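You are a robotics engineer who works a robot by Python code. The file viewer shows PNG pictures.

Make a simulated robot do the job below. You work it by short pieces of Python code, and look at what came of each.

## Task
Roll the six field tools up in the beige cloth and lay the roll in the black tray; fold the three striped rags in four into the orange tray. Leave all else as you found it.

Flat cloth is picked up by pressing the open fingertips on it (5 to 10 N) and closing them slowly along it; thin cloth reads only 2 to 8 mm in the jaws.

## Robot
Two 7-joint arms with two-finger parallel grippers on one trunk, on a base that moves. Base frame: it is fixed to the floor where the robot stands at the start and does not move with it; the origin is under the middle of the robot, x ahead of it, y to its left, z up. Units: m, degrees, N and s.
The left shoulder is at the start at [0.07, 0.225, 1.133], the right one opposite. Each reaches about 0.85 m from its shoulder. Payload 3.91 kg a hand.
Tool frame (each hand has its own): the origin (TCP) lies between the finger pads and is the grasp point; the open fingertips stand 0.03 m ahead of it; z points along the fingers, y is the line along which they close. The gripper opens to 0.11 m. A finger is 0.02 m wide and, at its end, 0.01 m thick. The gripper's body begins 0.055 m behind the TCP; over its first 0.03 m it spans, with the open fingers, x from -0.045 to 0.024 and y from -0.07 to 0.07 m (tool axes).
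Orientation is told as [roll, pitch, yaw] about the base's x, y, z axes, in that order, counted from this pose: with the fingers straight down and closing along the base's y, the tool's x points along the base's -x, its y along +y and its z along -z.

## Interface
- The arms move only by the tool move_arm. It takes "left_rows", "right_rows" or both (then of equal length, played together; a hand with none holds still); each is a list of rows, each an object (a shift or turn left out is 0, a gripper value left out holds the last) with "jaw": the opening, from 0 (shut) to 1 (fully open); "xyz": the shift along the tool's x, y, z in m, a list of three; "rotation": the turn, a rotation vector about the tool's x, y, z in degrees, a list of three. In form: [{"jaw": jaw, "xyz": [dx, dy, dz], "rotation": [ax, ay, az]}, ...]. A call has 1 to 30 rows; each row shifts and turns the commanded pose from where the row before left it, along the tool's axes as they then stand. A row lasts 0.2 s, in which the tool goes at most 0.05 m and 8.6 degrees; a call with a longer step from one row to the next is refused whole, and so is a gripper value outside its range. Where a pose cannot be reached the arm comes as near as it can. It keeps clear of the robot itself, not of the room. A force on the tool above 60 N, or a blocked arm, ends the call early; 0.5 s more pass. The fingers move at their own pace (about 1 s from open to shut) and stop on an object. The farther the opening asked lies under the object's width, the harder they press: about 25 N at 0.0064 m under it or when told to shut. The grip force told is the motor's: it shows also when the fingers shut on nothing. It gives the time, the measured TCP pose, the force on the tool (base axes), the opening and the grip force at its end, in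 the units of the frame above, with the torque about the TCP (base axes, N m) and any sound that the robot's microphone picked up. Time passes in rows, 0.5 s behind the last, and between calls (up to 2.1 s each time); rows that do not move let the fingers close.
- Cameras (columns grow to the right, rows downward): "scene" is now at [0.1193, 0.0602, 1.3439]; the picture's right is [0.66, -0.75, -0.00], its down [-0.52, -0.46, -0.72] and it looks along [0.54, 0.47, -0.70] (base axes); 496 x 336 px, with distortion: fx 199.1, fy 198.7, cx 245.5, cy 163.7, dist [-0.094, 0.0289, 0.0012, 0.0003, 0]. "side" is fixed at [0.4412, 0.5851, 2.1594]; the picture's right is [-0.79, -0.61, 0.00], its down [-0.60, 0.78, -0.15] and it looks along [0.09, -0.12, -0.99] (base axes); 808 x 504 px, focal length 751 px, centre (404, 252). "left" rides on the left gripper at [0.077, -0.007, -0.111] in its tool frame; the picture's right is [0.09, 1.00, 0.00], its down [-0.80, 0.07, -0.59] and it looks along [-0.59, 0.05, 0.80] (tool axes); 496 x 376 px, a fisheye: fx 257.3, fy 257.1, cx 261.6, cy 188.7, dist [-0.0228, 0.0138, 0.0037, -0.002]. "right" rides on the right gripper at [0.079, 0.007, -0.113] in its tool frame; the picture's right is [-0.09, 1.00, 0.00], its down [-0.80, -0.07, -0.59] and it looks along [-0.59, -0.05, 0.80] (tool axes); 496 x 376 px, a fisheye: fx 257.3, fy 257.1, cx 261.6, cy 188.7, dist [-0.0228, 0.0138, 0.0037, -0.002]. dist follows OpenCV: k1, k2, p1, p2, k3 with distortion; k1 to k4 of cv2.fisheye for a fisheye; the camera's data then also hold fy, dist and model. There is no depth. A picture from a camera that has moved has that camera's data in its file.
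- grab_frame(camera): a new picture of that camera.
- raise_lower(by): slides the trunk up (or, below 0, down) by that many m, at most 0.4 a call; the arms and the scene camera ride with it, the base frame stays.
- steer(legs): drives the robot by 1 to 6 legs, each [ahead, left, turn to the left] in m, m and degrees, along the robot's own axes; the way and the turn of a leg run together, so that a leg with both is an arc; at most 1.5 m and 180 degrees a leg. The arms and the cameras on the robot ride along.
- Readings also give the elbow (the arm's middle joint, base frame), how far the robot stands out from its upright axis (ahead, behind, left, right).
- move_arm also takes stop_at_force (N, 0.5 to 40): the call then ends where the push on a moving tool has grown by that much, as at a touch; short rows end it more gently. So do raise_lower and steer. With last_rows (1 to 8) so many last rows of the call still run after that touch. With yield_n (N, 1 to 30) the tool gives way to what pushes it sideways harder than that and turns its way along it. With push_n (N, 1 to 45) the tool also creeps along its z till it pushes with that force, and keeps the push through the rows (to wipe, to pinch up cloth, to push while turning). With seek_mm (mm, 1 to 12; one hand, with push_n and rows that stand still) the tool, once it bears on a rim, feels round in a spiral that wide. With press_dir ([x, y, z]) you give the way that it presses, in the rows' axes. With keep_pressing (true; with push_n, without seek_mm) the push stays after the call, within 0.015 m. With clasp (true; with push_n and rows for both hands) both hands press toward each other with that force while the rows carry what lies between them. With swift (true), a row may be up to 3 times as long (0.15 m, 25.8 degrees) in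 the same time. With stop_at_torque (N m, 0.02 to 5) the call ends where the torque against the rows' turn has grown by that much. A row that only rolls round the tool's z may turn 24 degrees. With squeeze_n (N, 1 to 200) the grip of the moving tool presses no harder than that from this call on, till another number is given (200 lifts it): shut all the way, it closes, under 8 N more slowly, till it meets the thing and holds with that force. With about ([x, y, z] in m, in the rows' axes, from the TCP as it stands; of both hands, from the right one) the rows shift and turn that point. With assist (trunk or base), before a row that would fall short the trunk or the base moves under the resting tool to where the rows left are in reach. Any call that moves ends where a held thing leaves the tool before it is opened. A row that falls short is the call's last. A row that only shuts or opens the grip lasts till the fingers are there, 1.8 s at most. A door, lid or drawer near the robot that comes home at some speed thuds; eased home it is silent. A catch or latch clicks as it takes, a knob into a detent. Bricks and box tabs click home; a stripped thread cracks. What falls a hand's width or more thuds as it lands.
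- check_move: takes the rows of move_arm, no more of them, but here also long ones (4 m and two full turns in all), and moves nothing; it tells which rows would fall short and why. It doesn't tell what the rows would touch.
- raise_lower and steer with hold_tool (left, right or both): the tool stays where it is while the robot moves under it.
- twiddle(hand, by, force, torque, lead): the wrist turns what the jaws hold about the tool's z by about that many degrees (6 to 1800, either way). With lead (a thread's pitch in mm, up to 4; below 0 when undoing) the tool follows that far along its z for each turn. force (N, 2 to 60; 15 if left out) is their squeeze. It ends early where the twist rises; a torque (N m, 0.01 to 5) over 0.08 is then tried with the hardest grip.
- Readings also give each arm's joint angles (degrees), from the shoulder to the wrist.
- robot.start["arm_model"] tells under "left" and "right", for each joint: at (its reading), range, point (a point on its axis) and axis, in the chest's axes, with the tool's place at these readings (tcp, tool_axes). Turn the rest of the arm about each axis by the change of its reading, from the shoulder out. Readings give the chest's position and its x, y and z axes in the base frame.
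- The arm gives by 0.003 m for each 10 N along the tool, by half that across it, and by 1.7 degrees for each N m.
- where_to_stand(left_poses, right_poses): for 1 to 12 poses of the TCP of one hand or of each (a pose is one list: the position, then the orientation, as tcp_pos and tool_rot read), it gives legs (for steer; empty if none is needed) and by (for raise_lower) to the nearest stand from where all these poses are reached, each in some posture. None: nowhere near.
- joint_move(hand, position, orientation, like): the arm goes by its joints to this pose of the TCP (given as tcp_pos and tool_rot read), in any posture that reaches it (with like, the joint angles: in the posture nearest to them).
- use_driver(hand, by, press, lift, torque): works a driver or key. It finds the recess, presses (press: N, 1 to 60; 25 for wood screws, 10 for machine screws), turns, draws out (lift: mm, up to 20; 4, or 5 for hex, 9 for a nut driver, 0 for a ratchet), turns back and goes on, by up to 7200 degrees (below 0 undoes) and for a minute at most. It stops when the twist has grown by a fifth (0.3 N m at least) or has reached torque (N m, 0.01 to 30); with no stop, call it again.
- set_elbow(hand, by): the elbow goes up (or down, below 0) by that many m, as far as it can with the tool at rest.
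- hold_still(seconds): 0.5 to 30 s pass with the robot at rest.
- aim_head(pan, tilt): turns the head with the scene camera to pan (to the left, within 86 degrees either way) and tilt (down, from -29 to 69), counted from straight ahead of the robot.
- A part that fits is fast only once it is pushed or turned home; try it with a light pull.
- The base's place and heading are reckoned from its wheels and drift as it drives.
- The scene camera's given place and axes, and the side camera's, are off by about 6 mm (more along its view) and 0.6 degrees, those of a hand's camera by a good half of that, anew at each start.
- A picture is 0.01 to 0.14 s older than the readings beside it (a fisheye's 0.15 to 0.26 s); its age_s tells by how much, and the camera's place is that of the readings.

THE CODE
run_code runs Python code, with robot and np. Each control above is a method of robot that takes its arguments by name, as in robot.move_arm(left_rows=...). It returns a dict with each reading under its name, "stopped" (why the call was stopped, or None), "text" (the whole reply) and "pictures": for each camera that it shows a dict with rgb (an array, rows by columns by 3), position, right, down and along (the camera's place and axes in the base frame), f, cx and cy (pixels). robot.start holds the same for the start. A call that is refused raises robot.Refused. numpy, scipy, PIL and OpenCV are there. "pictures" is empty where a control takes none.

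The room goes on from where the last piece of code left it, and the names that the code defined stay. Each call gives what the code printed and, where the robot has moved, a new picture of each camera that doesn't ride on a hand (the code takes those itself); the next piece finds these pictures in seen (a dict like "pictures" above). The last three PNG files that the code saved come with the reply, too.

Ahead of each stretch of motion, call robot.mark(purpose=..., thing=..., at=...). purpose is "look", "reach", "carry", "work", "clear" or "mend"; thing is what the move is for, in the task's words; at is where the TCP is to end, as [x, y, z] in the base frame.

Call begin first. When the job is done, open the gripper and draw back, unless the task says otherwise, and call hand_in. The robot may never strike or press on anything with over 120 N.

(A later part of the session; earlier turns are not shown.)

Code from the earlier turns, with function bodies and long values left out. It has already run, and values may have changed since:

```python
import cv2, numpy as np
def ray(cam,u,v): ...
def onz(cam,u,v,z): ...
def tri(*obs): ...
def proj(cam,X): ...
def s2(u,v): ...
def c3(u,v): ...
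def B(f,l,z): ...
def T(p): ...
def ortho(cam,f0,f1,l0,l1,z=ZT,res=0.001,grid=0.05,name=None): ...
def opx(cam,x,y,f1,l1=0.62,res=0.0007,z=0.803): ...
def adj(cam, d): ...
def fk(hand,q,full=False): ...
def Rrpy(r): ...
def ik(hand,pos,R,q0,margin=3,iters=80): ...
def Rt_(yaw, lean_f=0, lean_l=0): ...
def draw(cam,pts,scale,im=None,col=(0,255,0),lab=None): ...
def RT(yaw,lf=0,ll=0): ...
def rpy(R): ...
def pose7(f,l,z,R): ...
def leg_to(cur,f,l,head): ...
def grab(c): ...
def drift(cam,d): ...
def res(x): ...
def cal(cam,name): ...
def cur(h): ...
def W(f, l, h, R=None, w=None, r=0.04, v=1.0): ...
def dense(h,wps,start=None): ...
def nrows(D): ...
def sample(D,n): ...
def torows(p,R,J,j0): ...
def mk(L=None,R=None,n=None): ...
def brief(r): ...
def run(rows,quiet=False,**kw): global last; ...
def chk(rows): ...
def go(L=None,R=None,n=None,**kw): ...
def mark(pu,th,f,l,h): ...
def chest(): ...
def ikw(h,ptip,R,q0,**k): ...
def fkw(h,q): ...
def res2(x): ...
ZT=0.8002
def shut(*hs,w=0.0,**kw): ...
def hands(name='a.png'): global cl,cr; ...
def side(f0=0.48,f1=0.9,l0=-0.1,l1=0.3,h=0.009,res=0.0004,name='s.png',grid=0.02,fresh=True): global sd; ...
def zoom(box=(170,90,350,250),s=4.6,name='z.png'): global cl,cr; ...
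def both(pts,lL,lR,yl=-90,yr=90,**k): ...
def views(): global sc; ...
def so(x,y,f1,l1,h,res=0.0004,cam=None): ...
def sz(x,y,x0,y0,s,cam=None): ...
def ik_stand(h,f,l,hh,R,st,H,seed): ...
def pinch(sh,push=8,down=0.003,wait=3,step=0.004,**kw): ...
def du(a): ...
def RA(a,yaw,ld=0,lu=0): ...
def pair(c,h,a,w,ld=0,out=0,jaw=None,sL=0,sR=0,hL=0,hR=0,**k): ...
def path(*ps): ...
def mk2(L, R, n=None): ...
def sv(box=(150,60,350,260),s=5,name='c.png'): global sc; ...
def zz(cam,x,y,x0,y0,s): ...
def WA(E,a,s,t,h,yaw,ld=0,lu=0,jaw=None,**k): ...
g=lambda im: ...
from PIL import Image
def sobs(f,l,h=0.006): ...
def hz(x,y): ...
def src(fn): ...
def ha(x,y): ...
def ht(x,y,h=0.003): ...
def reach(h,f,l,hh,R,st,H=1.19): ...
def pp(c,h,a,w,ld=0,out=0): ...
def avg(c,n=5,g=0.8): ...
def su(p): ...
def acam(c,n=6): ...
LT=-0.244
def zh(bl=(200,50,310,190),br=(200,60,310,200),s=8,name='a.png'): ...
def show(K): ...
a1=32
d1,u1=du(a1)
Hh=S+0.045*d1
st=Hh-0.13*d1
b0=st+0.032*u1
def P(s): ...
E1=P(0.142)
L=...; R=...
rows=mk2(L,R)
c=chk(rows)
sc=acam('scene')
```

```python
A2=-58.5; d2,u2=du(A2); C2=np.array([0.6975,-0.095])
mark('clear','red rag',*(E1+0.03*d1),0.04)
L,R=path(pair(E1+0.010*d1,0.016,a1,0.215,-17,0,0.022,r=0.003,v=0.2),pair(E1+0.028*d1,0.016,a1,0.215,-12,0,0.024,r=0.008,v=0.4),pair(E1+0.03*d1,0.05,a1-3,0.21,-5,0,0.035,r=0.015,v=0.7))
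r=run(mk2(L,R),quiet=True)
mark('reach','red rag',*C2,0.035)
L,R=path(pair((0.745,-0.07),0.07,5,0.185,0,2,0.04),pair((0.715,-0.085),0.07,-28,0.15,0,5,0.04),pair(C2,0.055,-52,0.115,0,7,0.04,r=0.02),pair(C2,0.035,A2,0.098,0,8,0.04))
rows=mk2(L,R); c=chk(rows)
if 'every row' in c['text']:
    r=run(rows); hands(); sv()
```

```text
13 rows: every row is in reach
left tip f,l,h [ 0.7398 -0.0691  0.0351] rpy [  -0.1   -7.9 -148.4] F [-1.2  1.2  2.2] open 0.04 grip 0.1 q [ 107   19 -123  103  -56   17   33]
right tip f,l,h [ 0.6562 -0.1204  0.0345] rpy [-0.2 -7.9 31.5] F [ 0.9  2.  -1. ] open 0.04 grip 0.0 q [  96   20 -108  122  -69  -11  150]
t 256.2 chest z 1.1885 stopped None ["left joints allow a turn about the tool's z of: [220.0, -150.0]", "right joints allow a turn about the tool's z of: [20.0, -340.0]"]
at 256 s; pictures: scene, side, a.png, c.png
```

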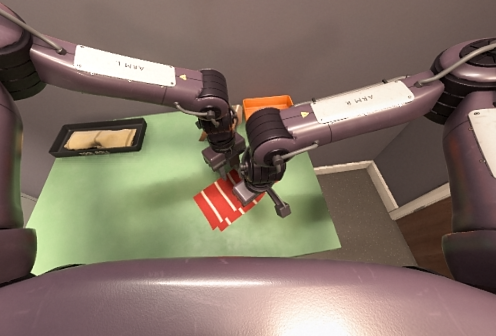

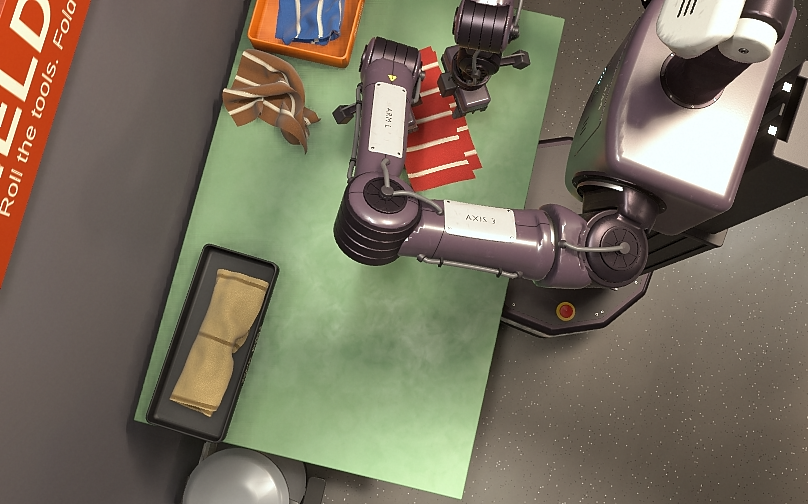

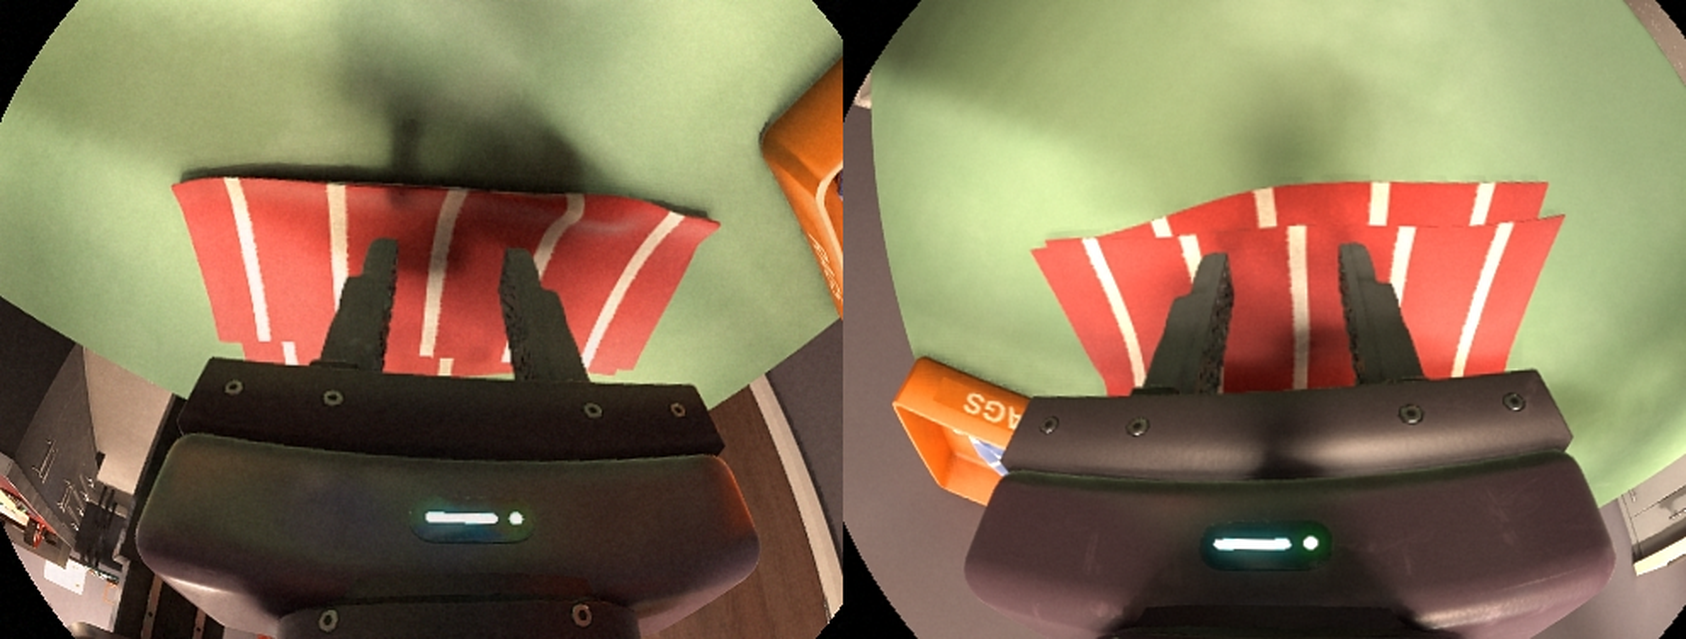

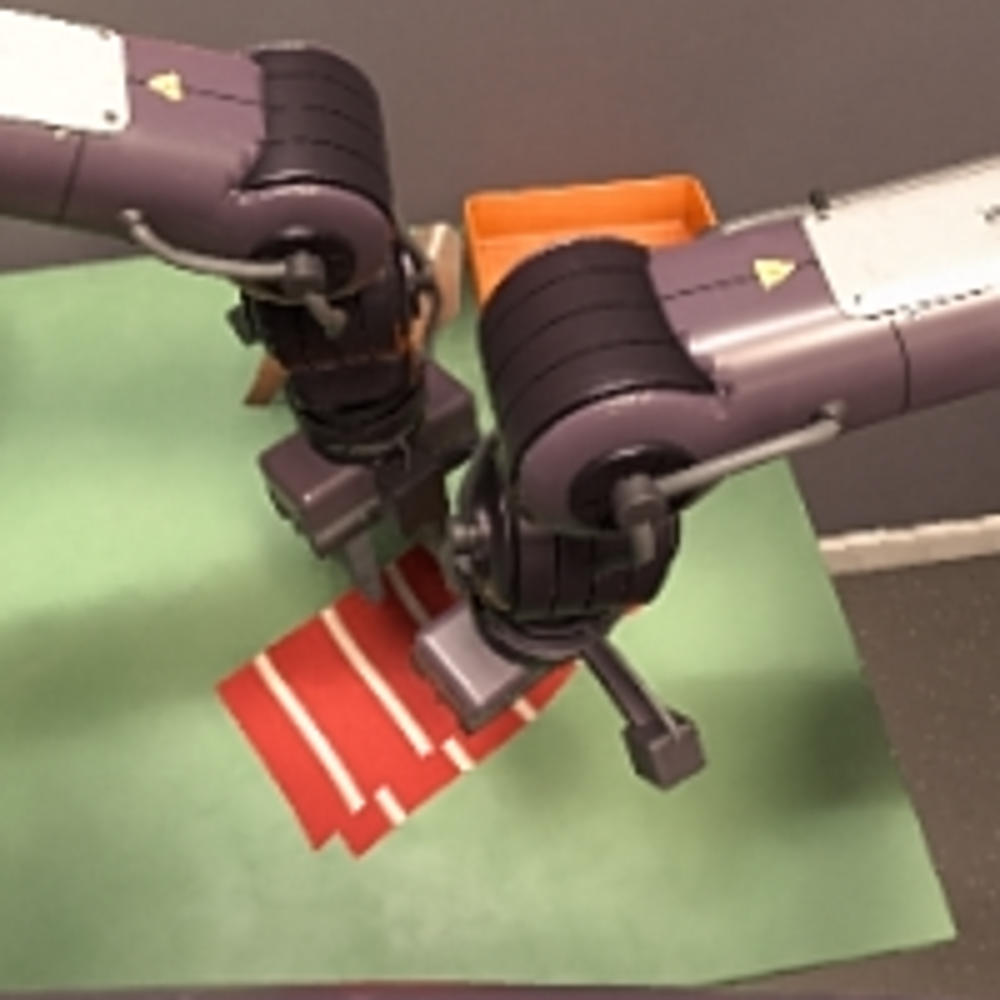

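```python
def su(p):
    p=np.array(p[:2])-C2; return np.round([p@d2,p@u2],4)
print('bottom edge'); 
for p in [(1031,250),(1159,219),(1210,199),(1264,188),(1320,183),(1381,182),(1487,183),(1548,183)]: print(p,su(ht(*p,0.001)))
print('top edge')
for p in [(1046,240),(1091,238),(1187,235),(1297,226),(1407,226),(1505,223),(1565,214)]: print(p,su(ht(*p,0.003)))
print('crease')
for p in [(172,185),(232,177),(335,183),(459,189),(576,196),(676,212),(720,224)]: print(p,su(ht(*p,0.008)))
zh((90,90,430,230),(100,90,440,230),3,'a.png')
```

```text
bottom edge
(1031, 250) [ 0.1316 -0.0495]
(1159, 219) [ 0.0561 -0.0557]
(1210, 199) [ 0.0308 -0.0626]
(1264, 188) [ 0.007  -0.0654]
(1320, 183) [-0.0167 -0.0658]
(1381, 182) [-0.0428 -0.0649]
(1487, 183) [-0.0923 -0.0641]
(1548, 183) [-0.1253 -0.0654]
top edge
(1046, 240) [ 0.118  -0.0549]
(1091, 238) [ 0.0923 -0.0519]
(1187, 235) [ 0.0444 -0.0467]
(1297, 226) [-0.0056 -0.0462]
(1407, 226) [-0.0553 -0.0432]
(1505, 223) [-0.105  -0.0438]
(1565, 214) [-0.1392 -0.0496]
crease
(172, 185) [-0.1339  0.0665]
(232, 177) [-0.0998  0.0693]
(335, 183) [-0.0516  0.0664]
(459, 189) [0.0006 0.0668]
(576, 196) [0.0509 0.07  ]
(676, 212) [0.1022 0.0709]
(720, 224) [0.1304 0.0694]
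at 256 s; pictures: none, as the robot has not moved
```

```python
cc=C2-0.0025*d2+0.0003*u2
mark('reach','red rag',*cc,0.007)
L,R=path(pair(cc,0.007,A2,0.096,0,8,0.04,v=0.5))
r=run(mk2(L,R),quiet=True)
mark('work','red rag',*cc,0.002)
r=pinch({'left':0,'right':0},push=8,down=0.004,wait=2); hands()
```

```text
left tip f,l,h [ 0.7368 -0.0687  0.0025] rpy [   0.2   -8.  -148.3] F [-1.5  0.1  8.1] open 0.0019 grip 25.1 q [ 104   18 -125  101  -53   14   32]
right tip f,l,h [ 0.6564 -0.1161  0.002 ] rpy [-0.1 -8.3 31.4] F [0.7 1.5 8.1] open 0.0026 grip 25.8 q [  92   19 -112  118  -66  -15  147]
t 263.9 chest z 1.1891 stopped None ["left joints allow a turn about the tool's z of: [210.0, -150.0]", "right joints allow a turn about the tool's z of: [30.0, -340.0]"]
at 264 s; pictures: scene, side, a.png
```

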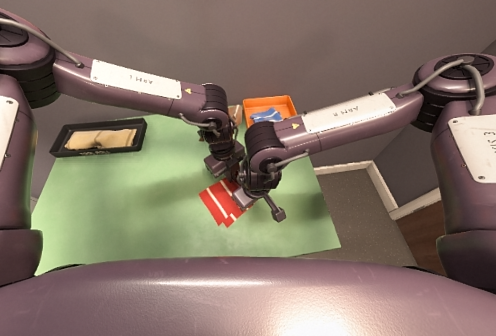

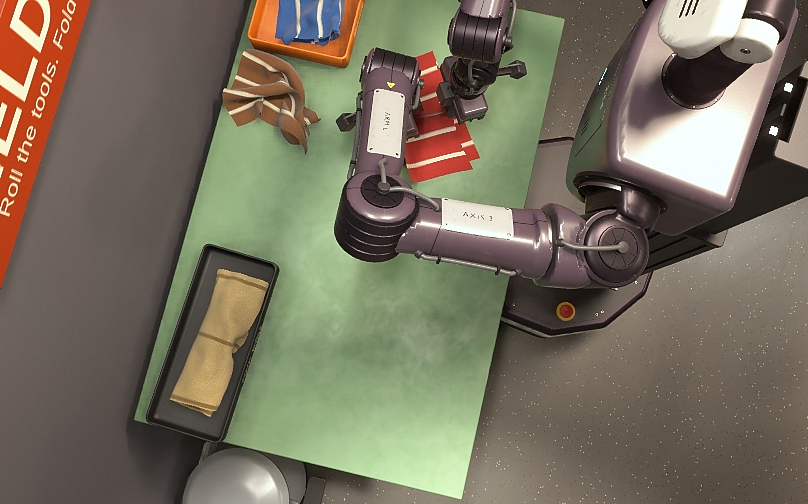

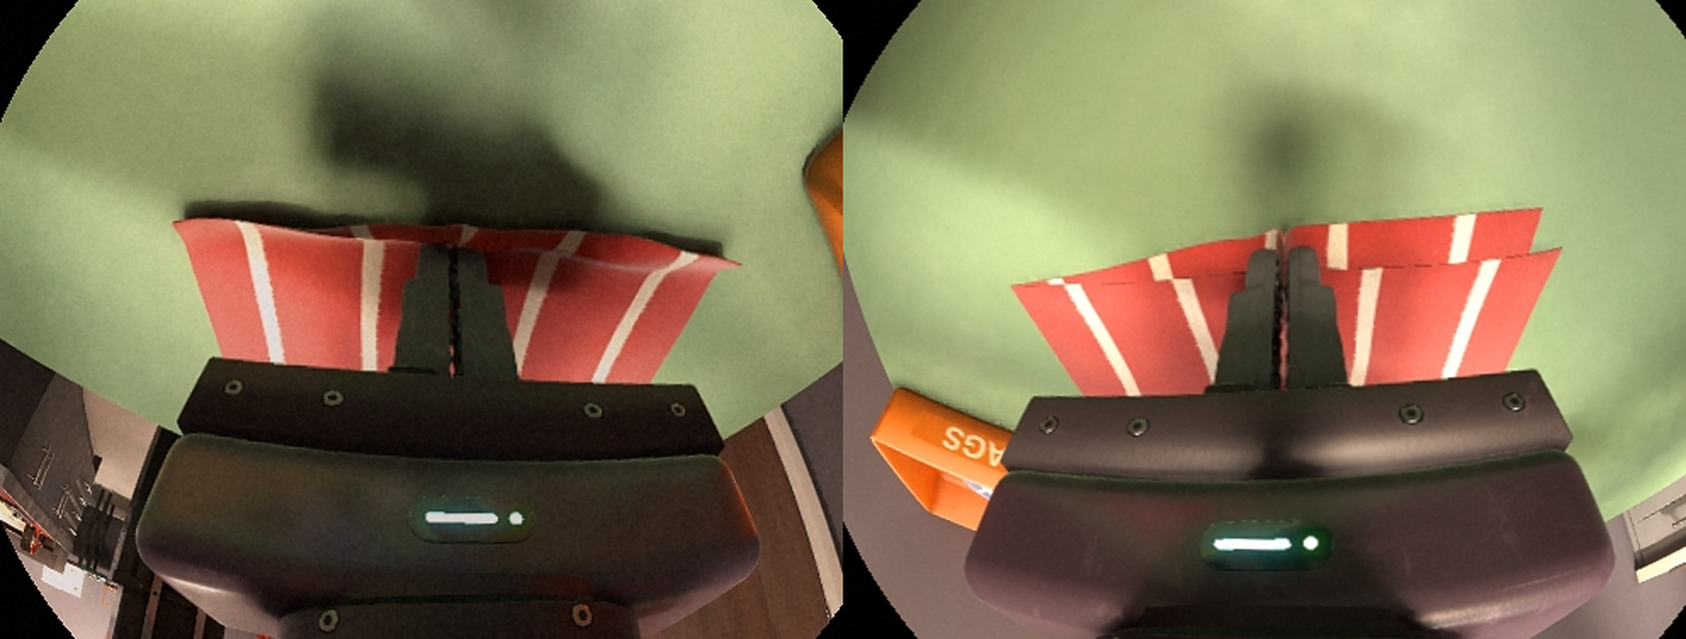

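```python
a=avg('left',4); a.crop((170,110,370,230)).resize((1600,960),Image.LANCZOS).save('b.png')
a=avg('right',4); a.crop((160,110,360,230)).resize((1600,960),Image.LANCZOS).save('c.png')
for p in [(173,222),(742,265),(362,227),(468,226),(580,232),(371,240),(550,254),(1013,286),(1541,209),(1562,248),(1158,256),(1336,224),(1374,268),(1180,279)]: print(p,su(ht(*p,0.004)))
```

```text
(173, 222) [-0.1183  0.0617]
(742, 265) [0.1281 0.0635]
(362, 227) [-0.0369  0.0609]
(468, 226) [0.0017 0.0644]
(580, 232) [0.044 0.067]
(371, 240) [-0.0337  0.0552]
(550, 254) [0.0348 0.0554]
(1013, 286) [ 0.1176 -0.0513]
(1541, 209) [-0.1041 -0.069 ]
(1562, 248) [-0.1205 -0.0502]
(1158, 256) [ 0.0432 -0.0571]
(1336, 224) [-0.0237 -0.0643]
(1374, 268) [-0.038  -0.0434]
(1180, 279) [ 0.0374 -0.0451]
at 264 s; pictures: b.png, c.png
```

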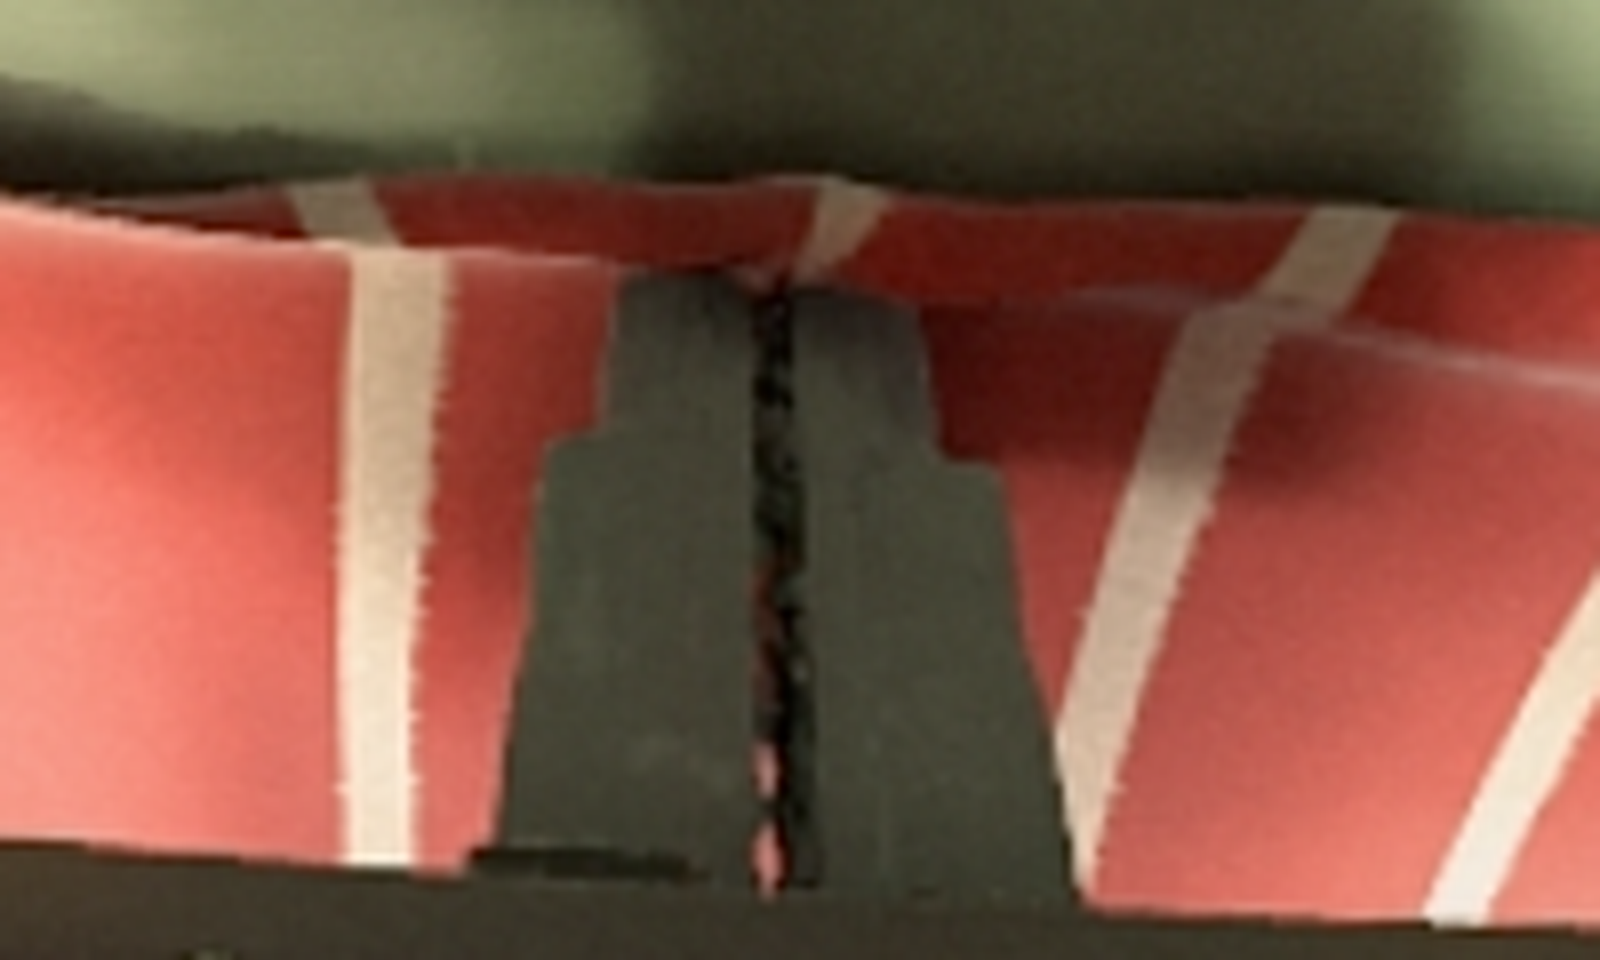

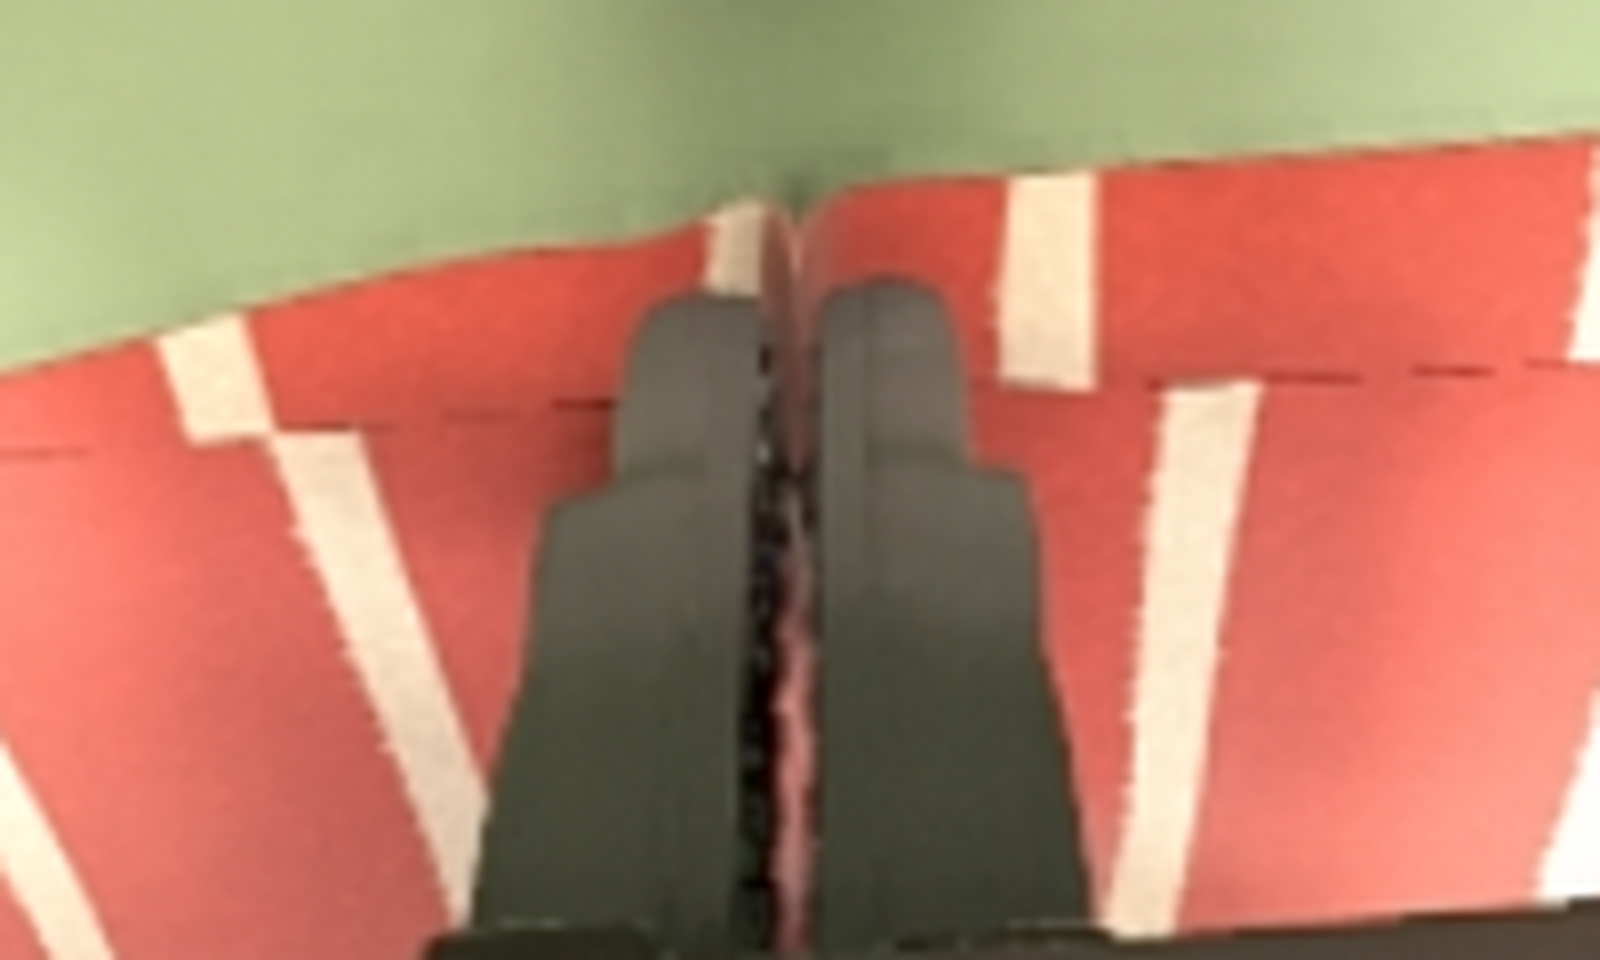

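```python
mark('work','red rag',0.80,-0.19,0.19)
L,R=path(pair(cc,0.05,A2,0.094,0,8,0.0,v=0.5),pair(cc+[0.005,-0.003],0.135,-52,0.095,0,8,0.0,r=0.03,v=0.6),pair((0.80,-0.19),0.19,-12,0.095,4,8,0.0,v=0.8))
rows=mk2(L,R); c=chk(rows)
if 'every row' in c['text']:
    r=run(rows); hands(); sv()
```

```text
13 rows: every row is in reach
left tip f,l,h [ 0.8097 -0.1449  0.1871] rpy [   4.1   -8.2 -102.5] F [-2.1 -1.2  1. ] open 0.0019 grip 25.0 q [ 116   14 -108   90  -69   24   75]
right tip f,l,h [ 0.7908 -0.238   0.1858] rpy [-4.  -8.  78.2] F [-0.5  4.  -0.9] open 0.0026 grip 24.8 q [ 122   34 -115  104  -68   22   74]
t 267.0 chest z 1.1891 stopped None ["left joints allow a turn about the tool's z of: [270.0, -100.0]", "right joints allow a turn about the tool's z of: [100.0, -260.0]"]
at 268 s; pictures: scene, side, a.png, c.png
```

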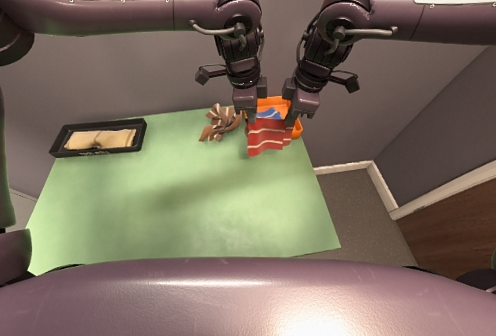

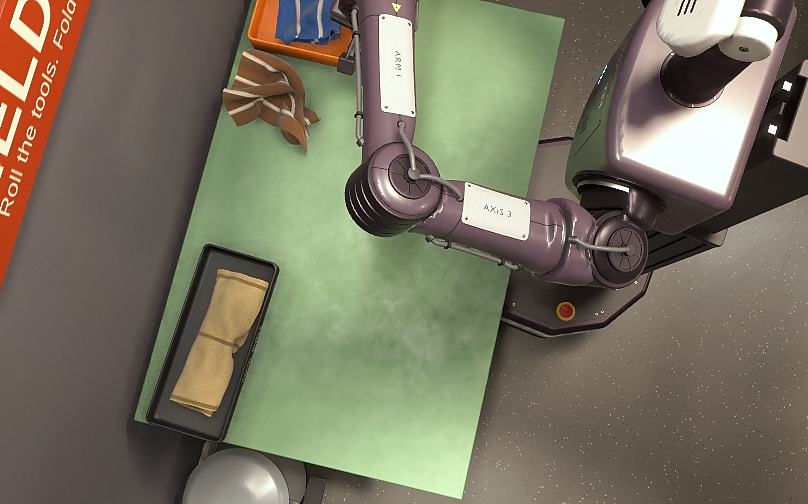

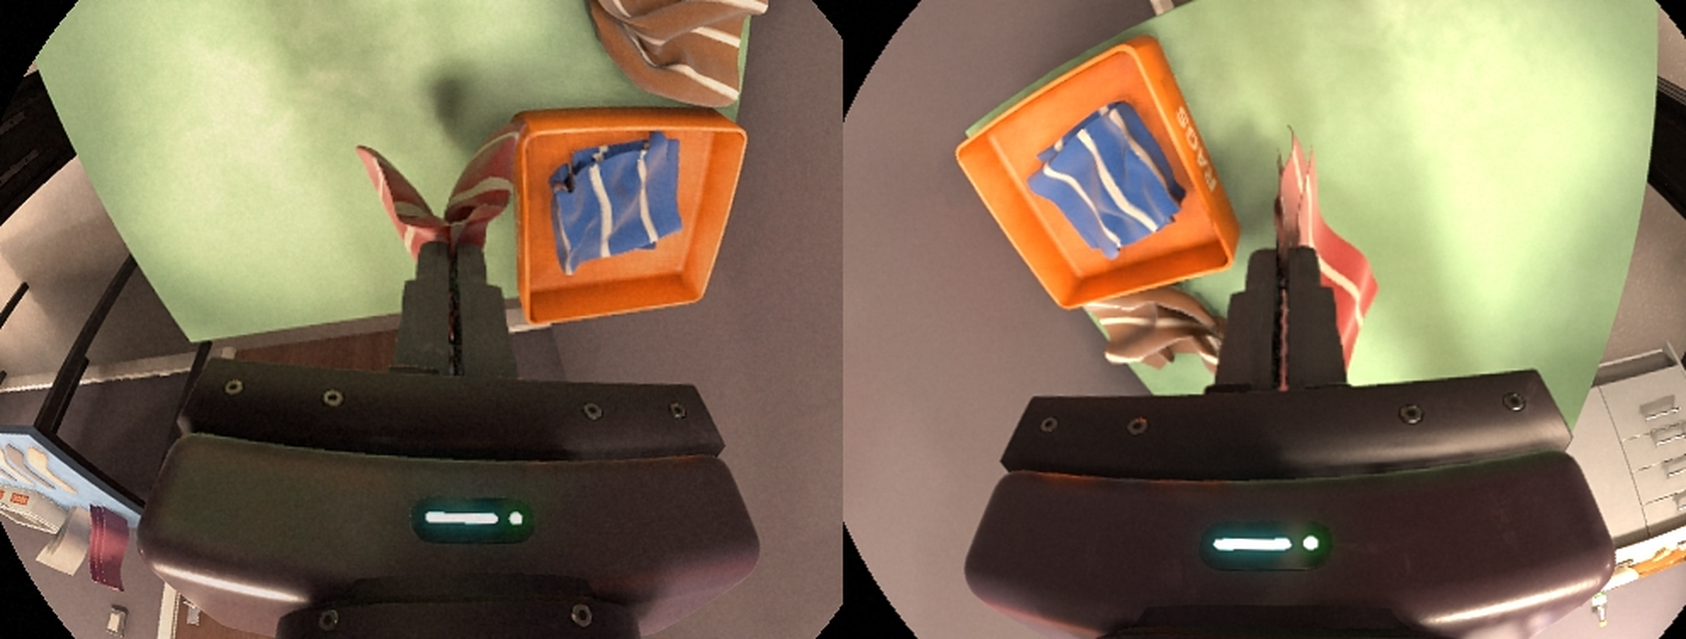

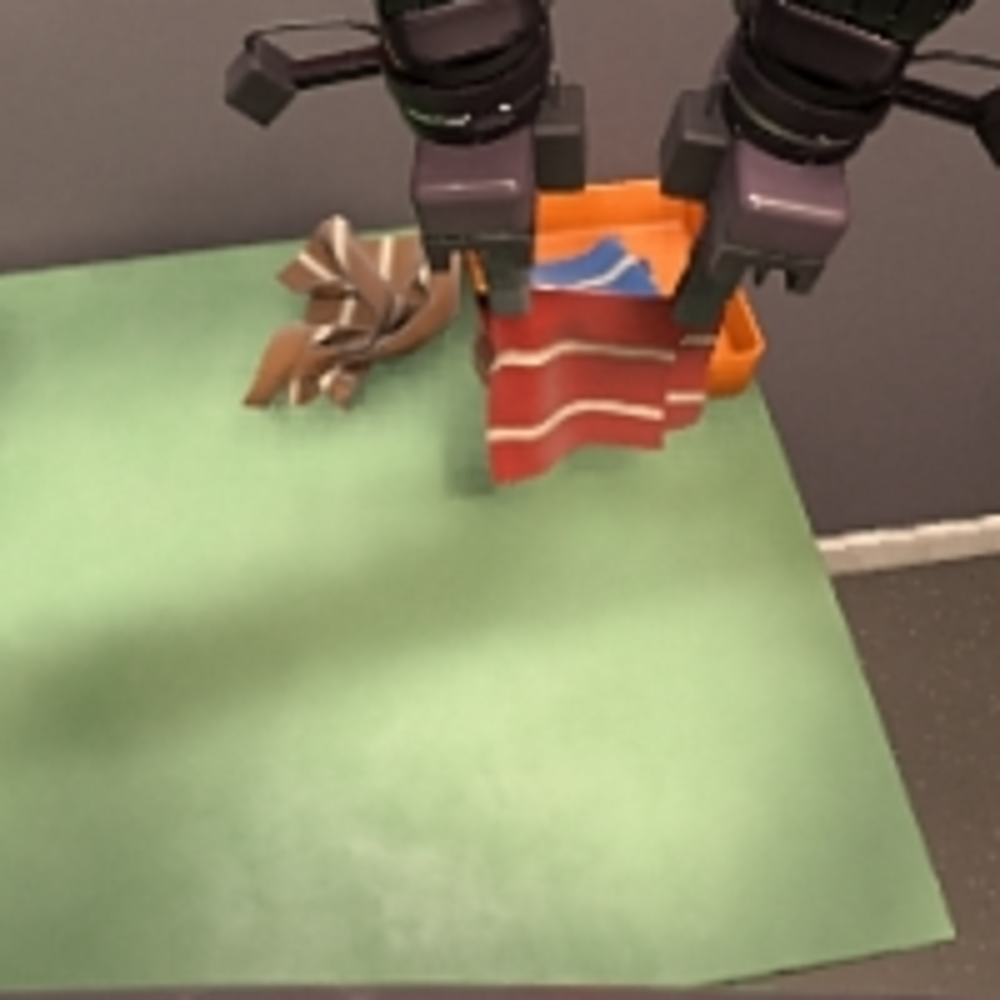

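```python
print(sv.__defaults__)
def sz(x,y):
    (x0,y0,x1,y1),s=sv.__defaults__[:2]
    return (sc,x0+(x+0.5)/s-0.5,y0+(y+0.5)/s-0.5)
def t3(*o):
    p,e=tri(*o); q=T(p); return np.round([q[0],q[1],p[2]-ZT],4),np.round(max(e),4)
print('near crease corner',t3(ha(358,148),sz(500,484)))
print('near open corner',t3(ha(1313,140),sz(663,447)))
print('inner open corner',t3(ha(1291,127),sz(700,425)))
zh((195,50,320,175),(220,60,330,230),7,'b.png')
for ld in (30,40):
    show({'a%d'%ld:pp((1.03,LT),0.15,0,0.095,ld,8),'b':pp((1.035,LT),0.125,0,0.095,ld,8),'c':pp((0.97,LT),0.10,0,0.095,ld,8)})
```

```text
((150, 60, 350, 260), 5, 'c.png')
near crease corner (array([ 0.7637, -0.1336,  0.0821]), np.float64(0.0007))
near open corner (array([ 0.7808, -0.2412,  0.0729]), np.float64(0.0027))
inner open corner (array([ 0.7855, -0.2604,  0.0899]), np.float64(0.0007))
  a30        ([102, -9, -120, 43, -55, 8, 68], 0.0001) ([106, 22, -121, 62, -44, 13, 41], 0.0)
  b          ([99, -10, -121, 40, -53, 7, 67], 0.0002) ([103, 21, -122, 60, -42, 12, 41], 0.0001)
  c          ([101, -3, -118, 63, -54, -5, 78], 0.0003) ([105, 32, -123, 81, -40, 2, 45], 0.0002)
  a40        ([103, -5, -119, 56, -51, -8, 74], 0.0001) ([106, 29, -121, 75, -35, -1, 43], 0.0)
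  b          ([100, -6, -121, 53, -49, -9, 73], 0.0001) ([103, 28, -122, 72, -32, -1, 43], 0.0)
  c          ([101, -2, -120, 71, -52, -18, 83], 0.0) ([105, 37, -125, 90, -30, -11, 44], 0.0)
at 268 s; pictures: b.png
```

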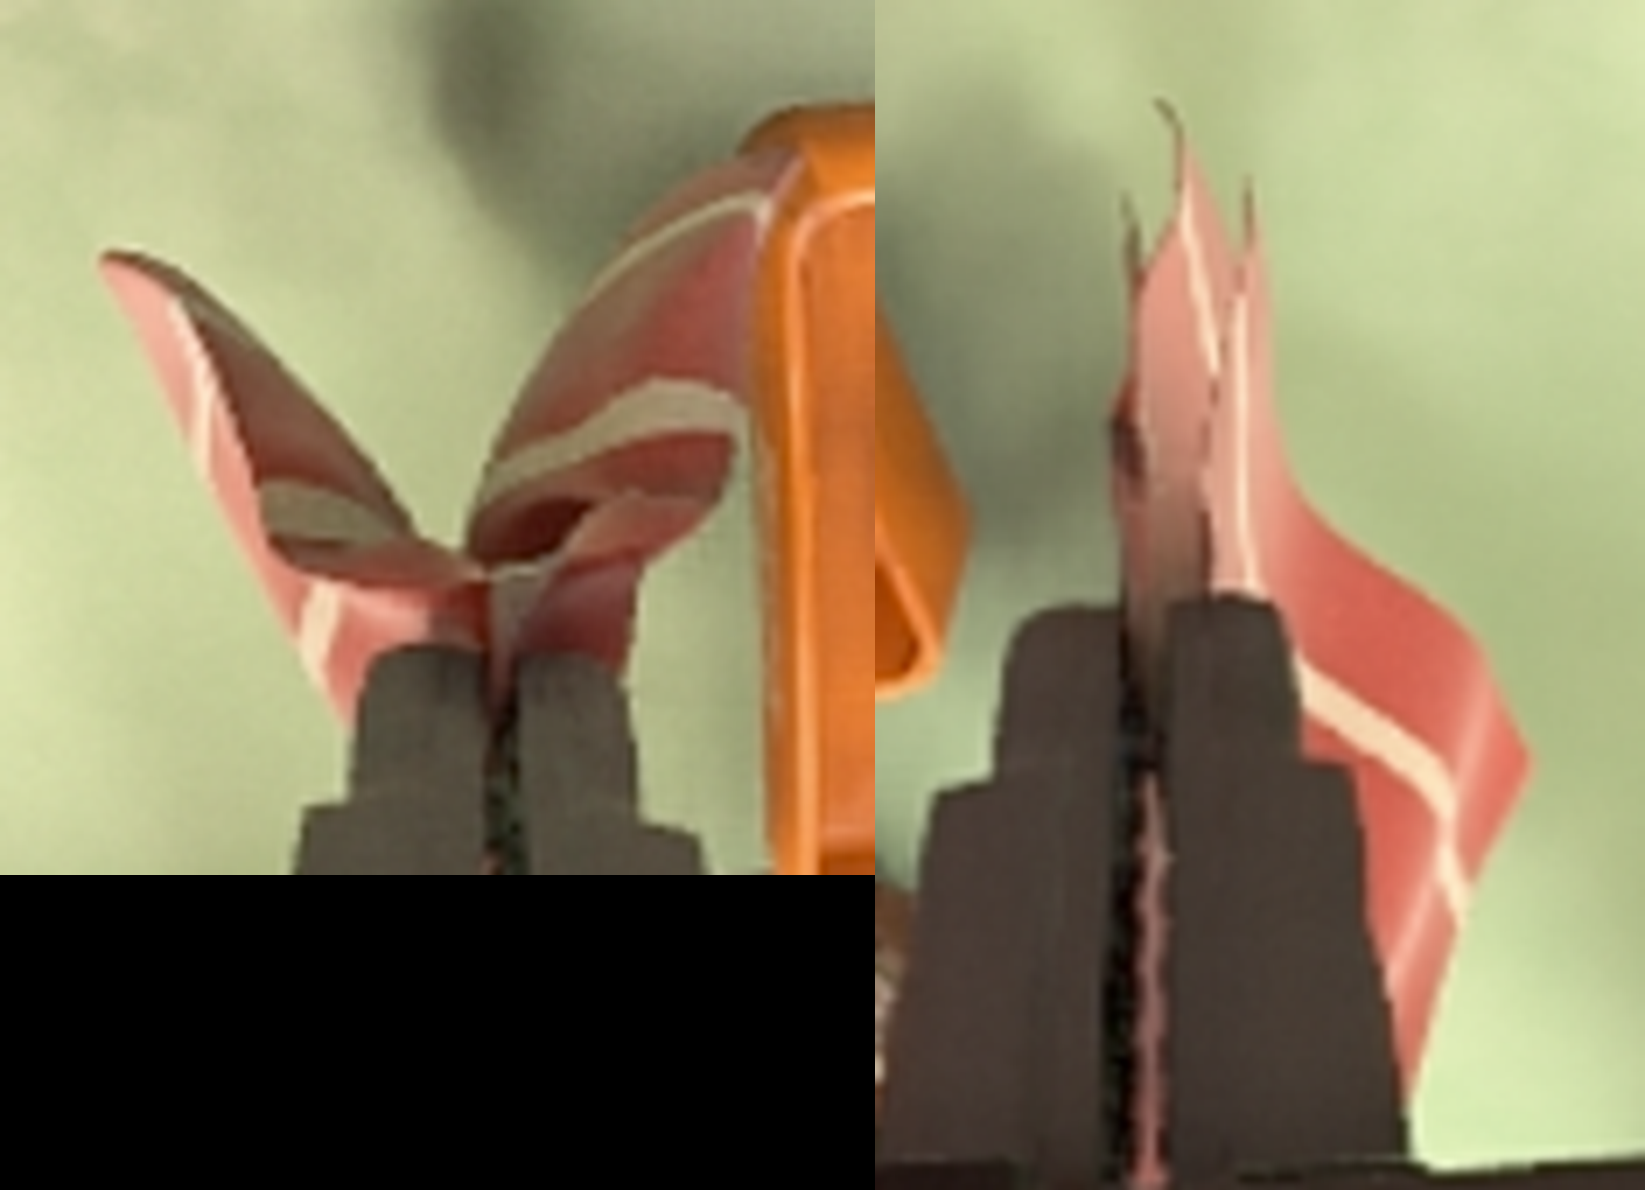

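```python
LR=-0.242
mark('carry','red rag',0.965,LR,0.098)
L,R=path(pair((0.90,-0.225),0.20,-3,0.095,18,8,0.0),pair((1.02,LR),0.185,0,0.095,34,8,0.0,r=0.03),pair((1.04,LR),0.128,0,0.095,38,8,0.0,r=0.012,v=0.5),
         pair((1.005,LR),0.112,0,0.095,38,8,0.0,r=0.01,v=0.4),pair((0.965,LR),0.098,0,0.095,35,8,0.0,v=0.4))
rows=mk2(L,R); c=chk(rows)
if 'every row' in c['text']:
    r=run(rows); hands(); sv(); zh((170,40,330,200),(190,50,350,210),6,'b.png')
```

```text
13 rows: every row is in reach
left tip f,l,h [ 0.9656 -0.1939  0.0973] rpy [ 35.1  -7.2 -92.6] F [-0.6 -1.1  1.7] open 0.0019 grip 25.4 q [ 102    0 -118   71  -54  -13   81]
right tip f,l,h [ 0.9654 -0.2887  0.0968] rpy [-35.2  -7.6  92.6] F [1.  3.1 0.2] open 0.0026 grip 24.6 q [ 104   35 -121   87  -37   -6   45]
t 271.0 chest z 1.1894 stopped None ["left joints allow a turn about the tool's z of: [270.0, -250.0]", "right joints allow a turn about the tool's z of: [260.0, -230.0]"]
at 271 s; pictures: scene, side, a.png, c.png, b.png
```

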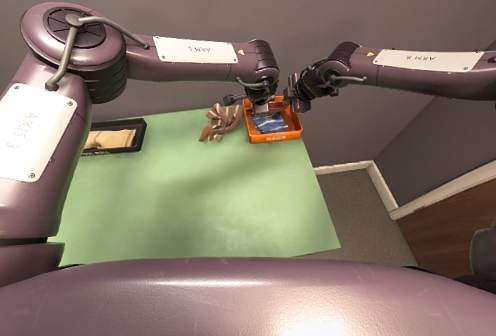

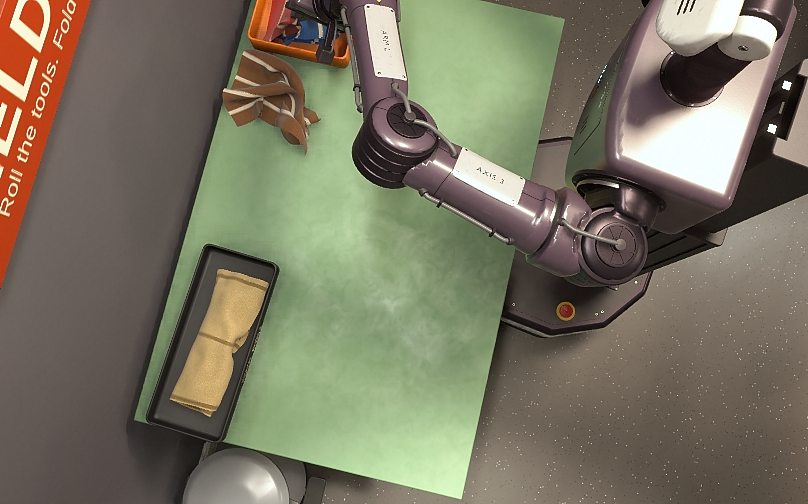

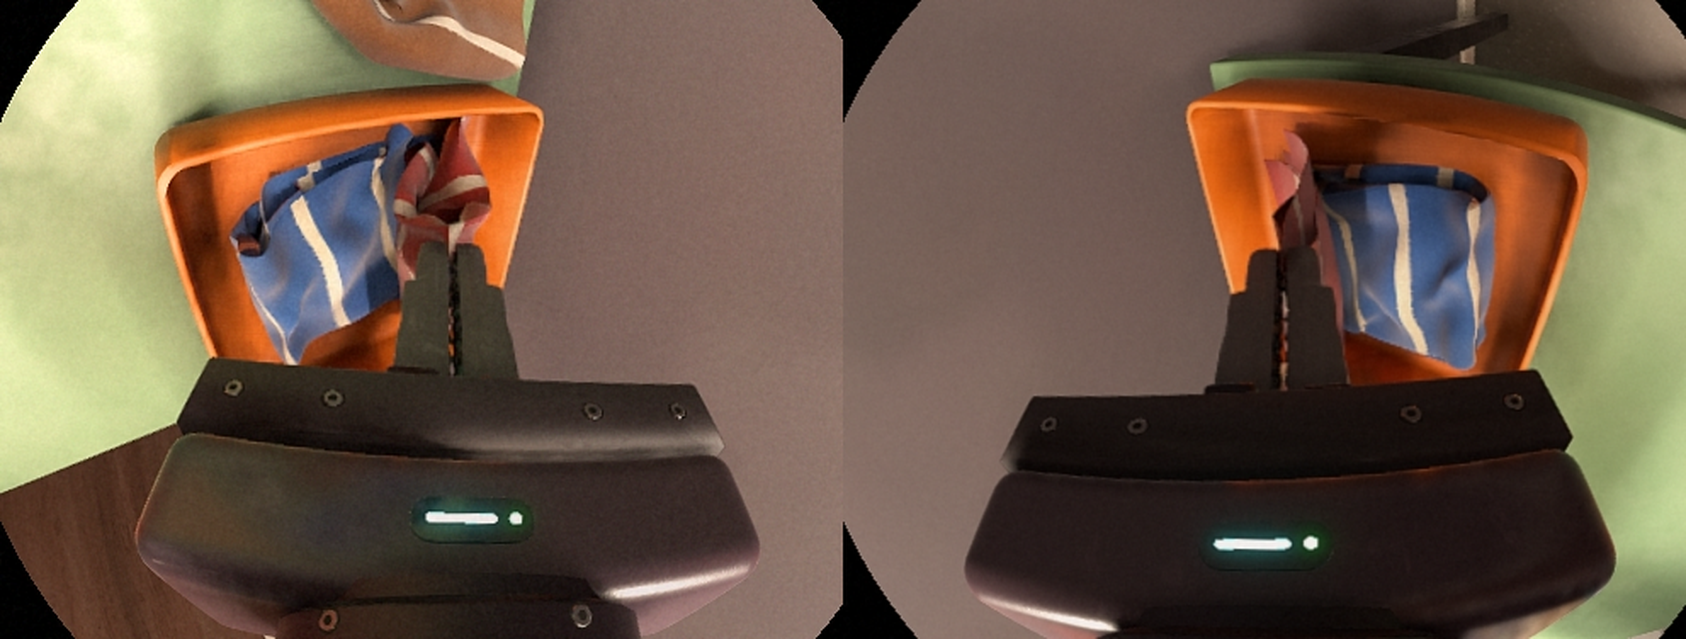

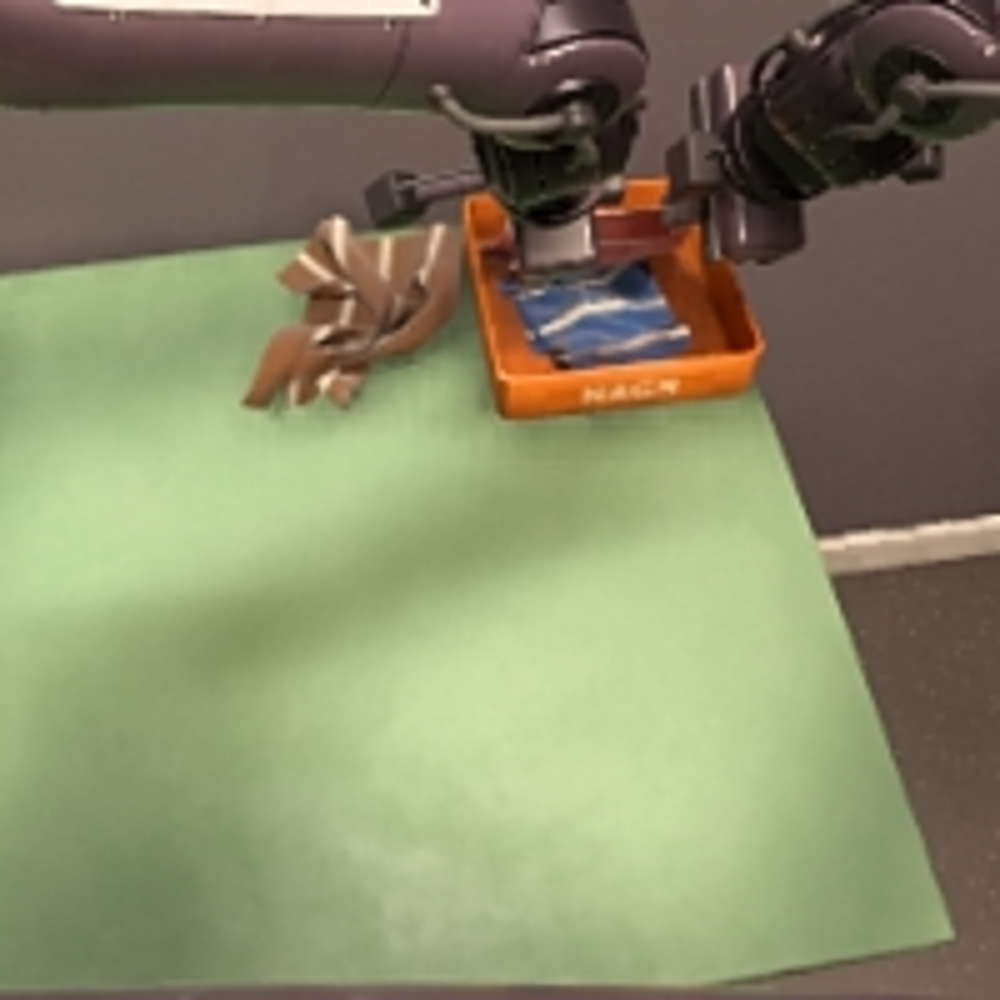

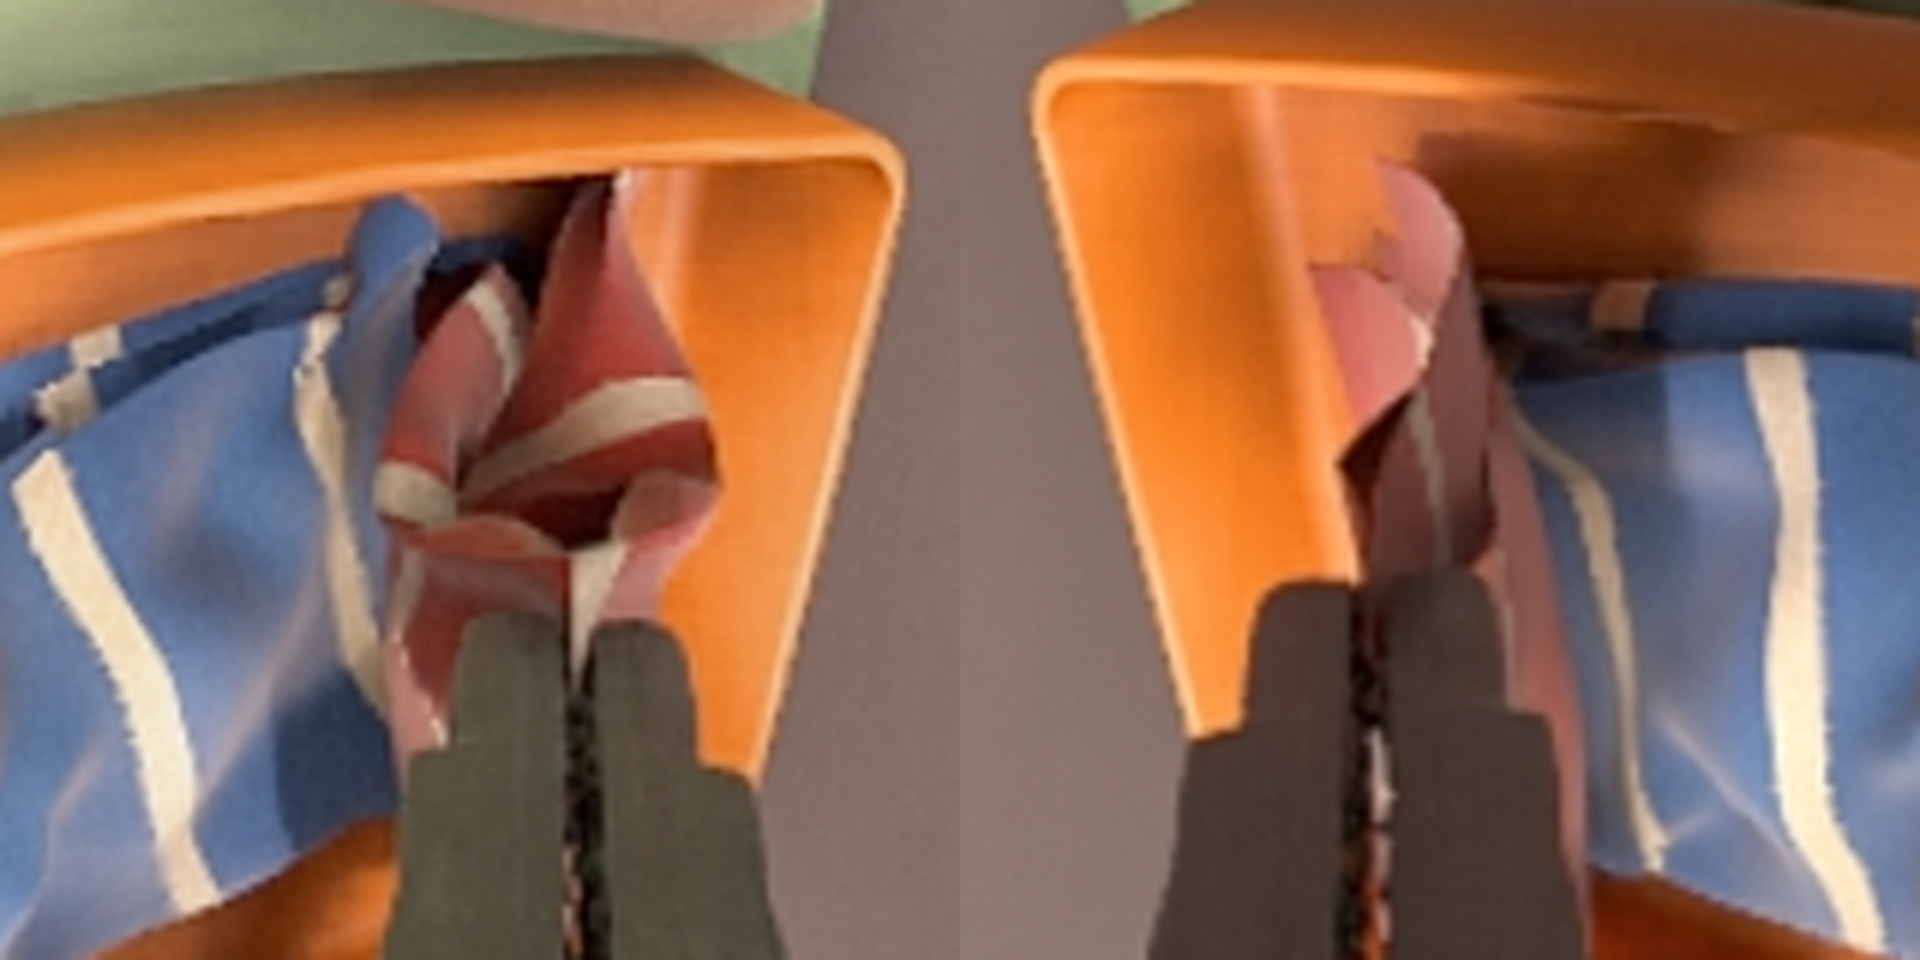

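```python
a=avg('left',10,0.5); a.crop((220,60,300,150)).resize((1040,1170),Image.BICUBIC).save('b.png')
s=avg('side',8,0.7); s.crop((240,0,340,70)).resize((1300,910),Image.BICUBIC).save('c.png')
```

```text
at 271 s; pictures: b.png, c.png
```

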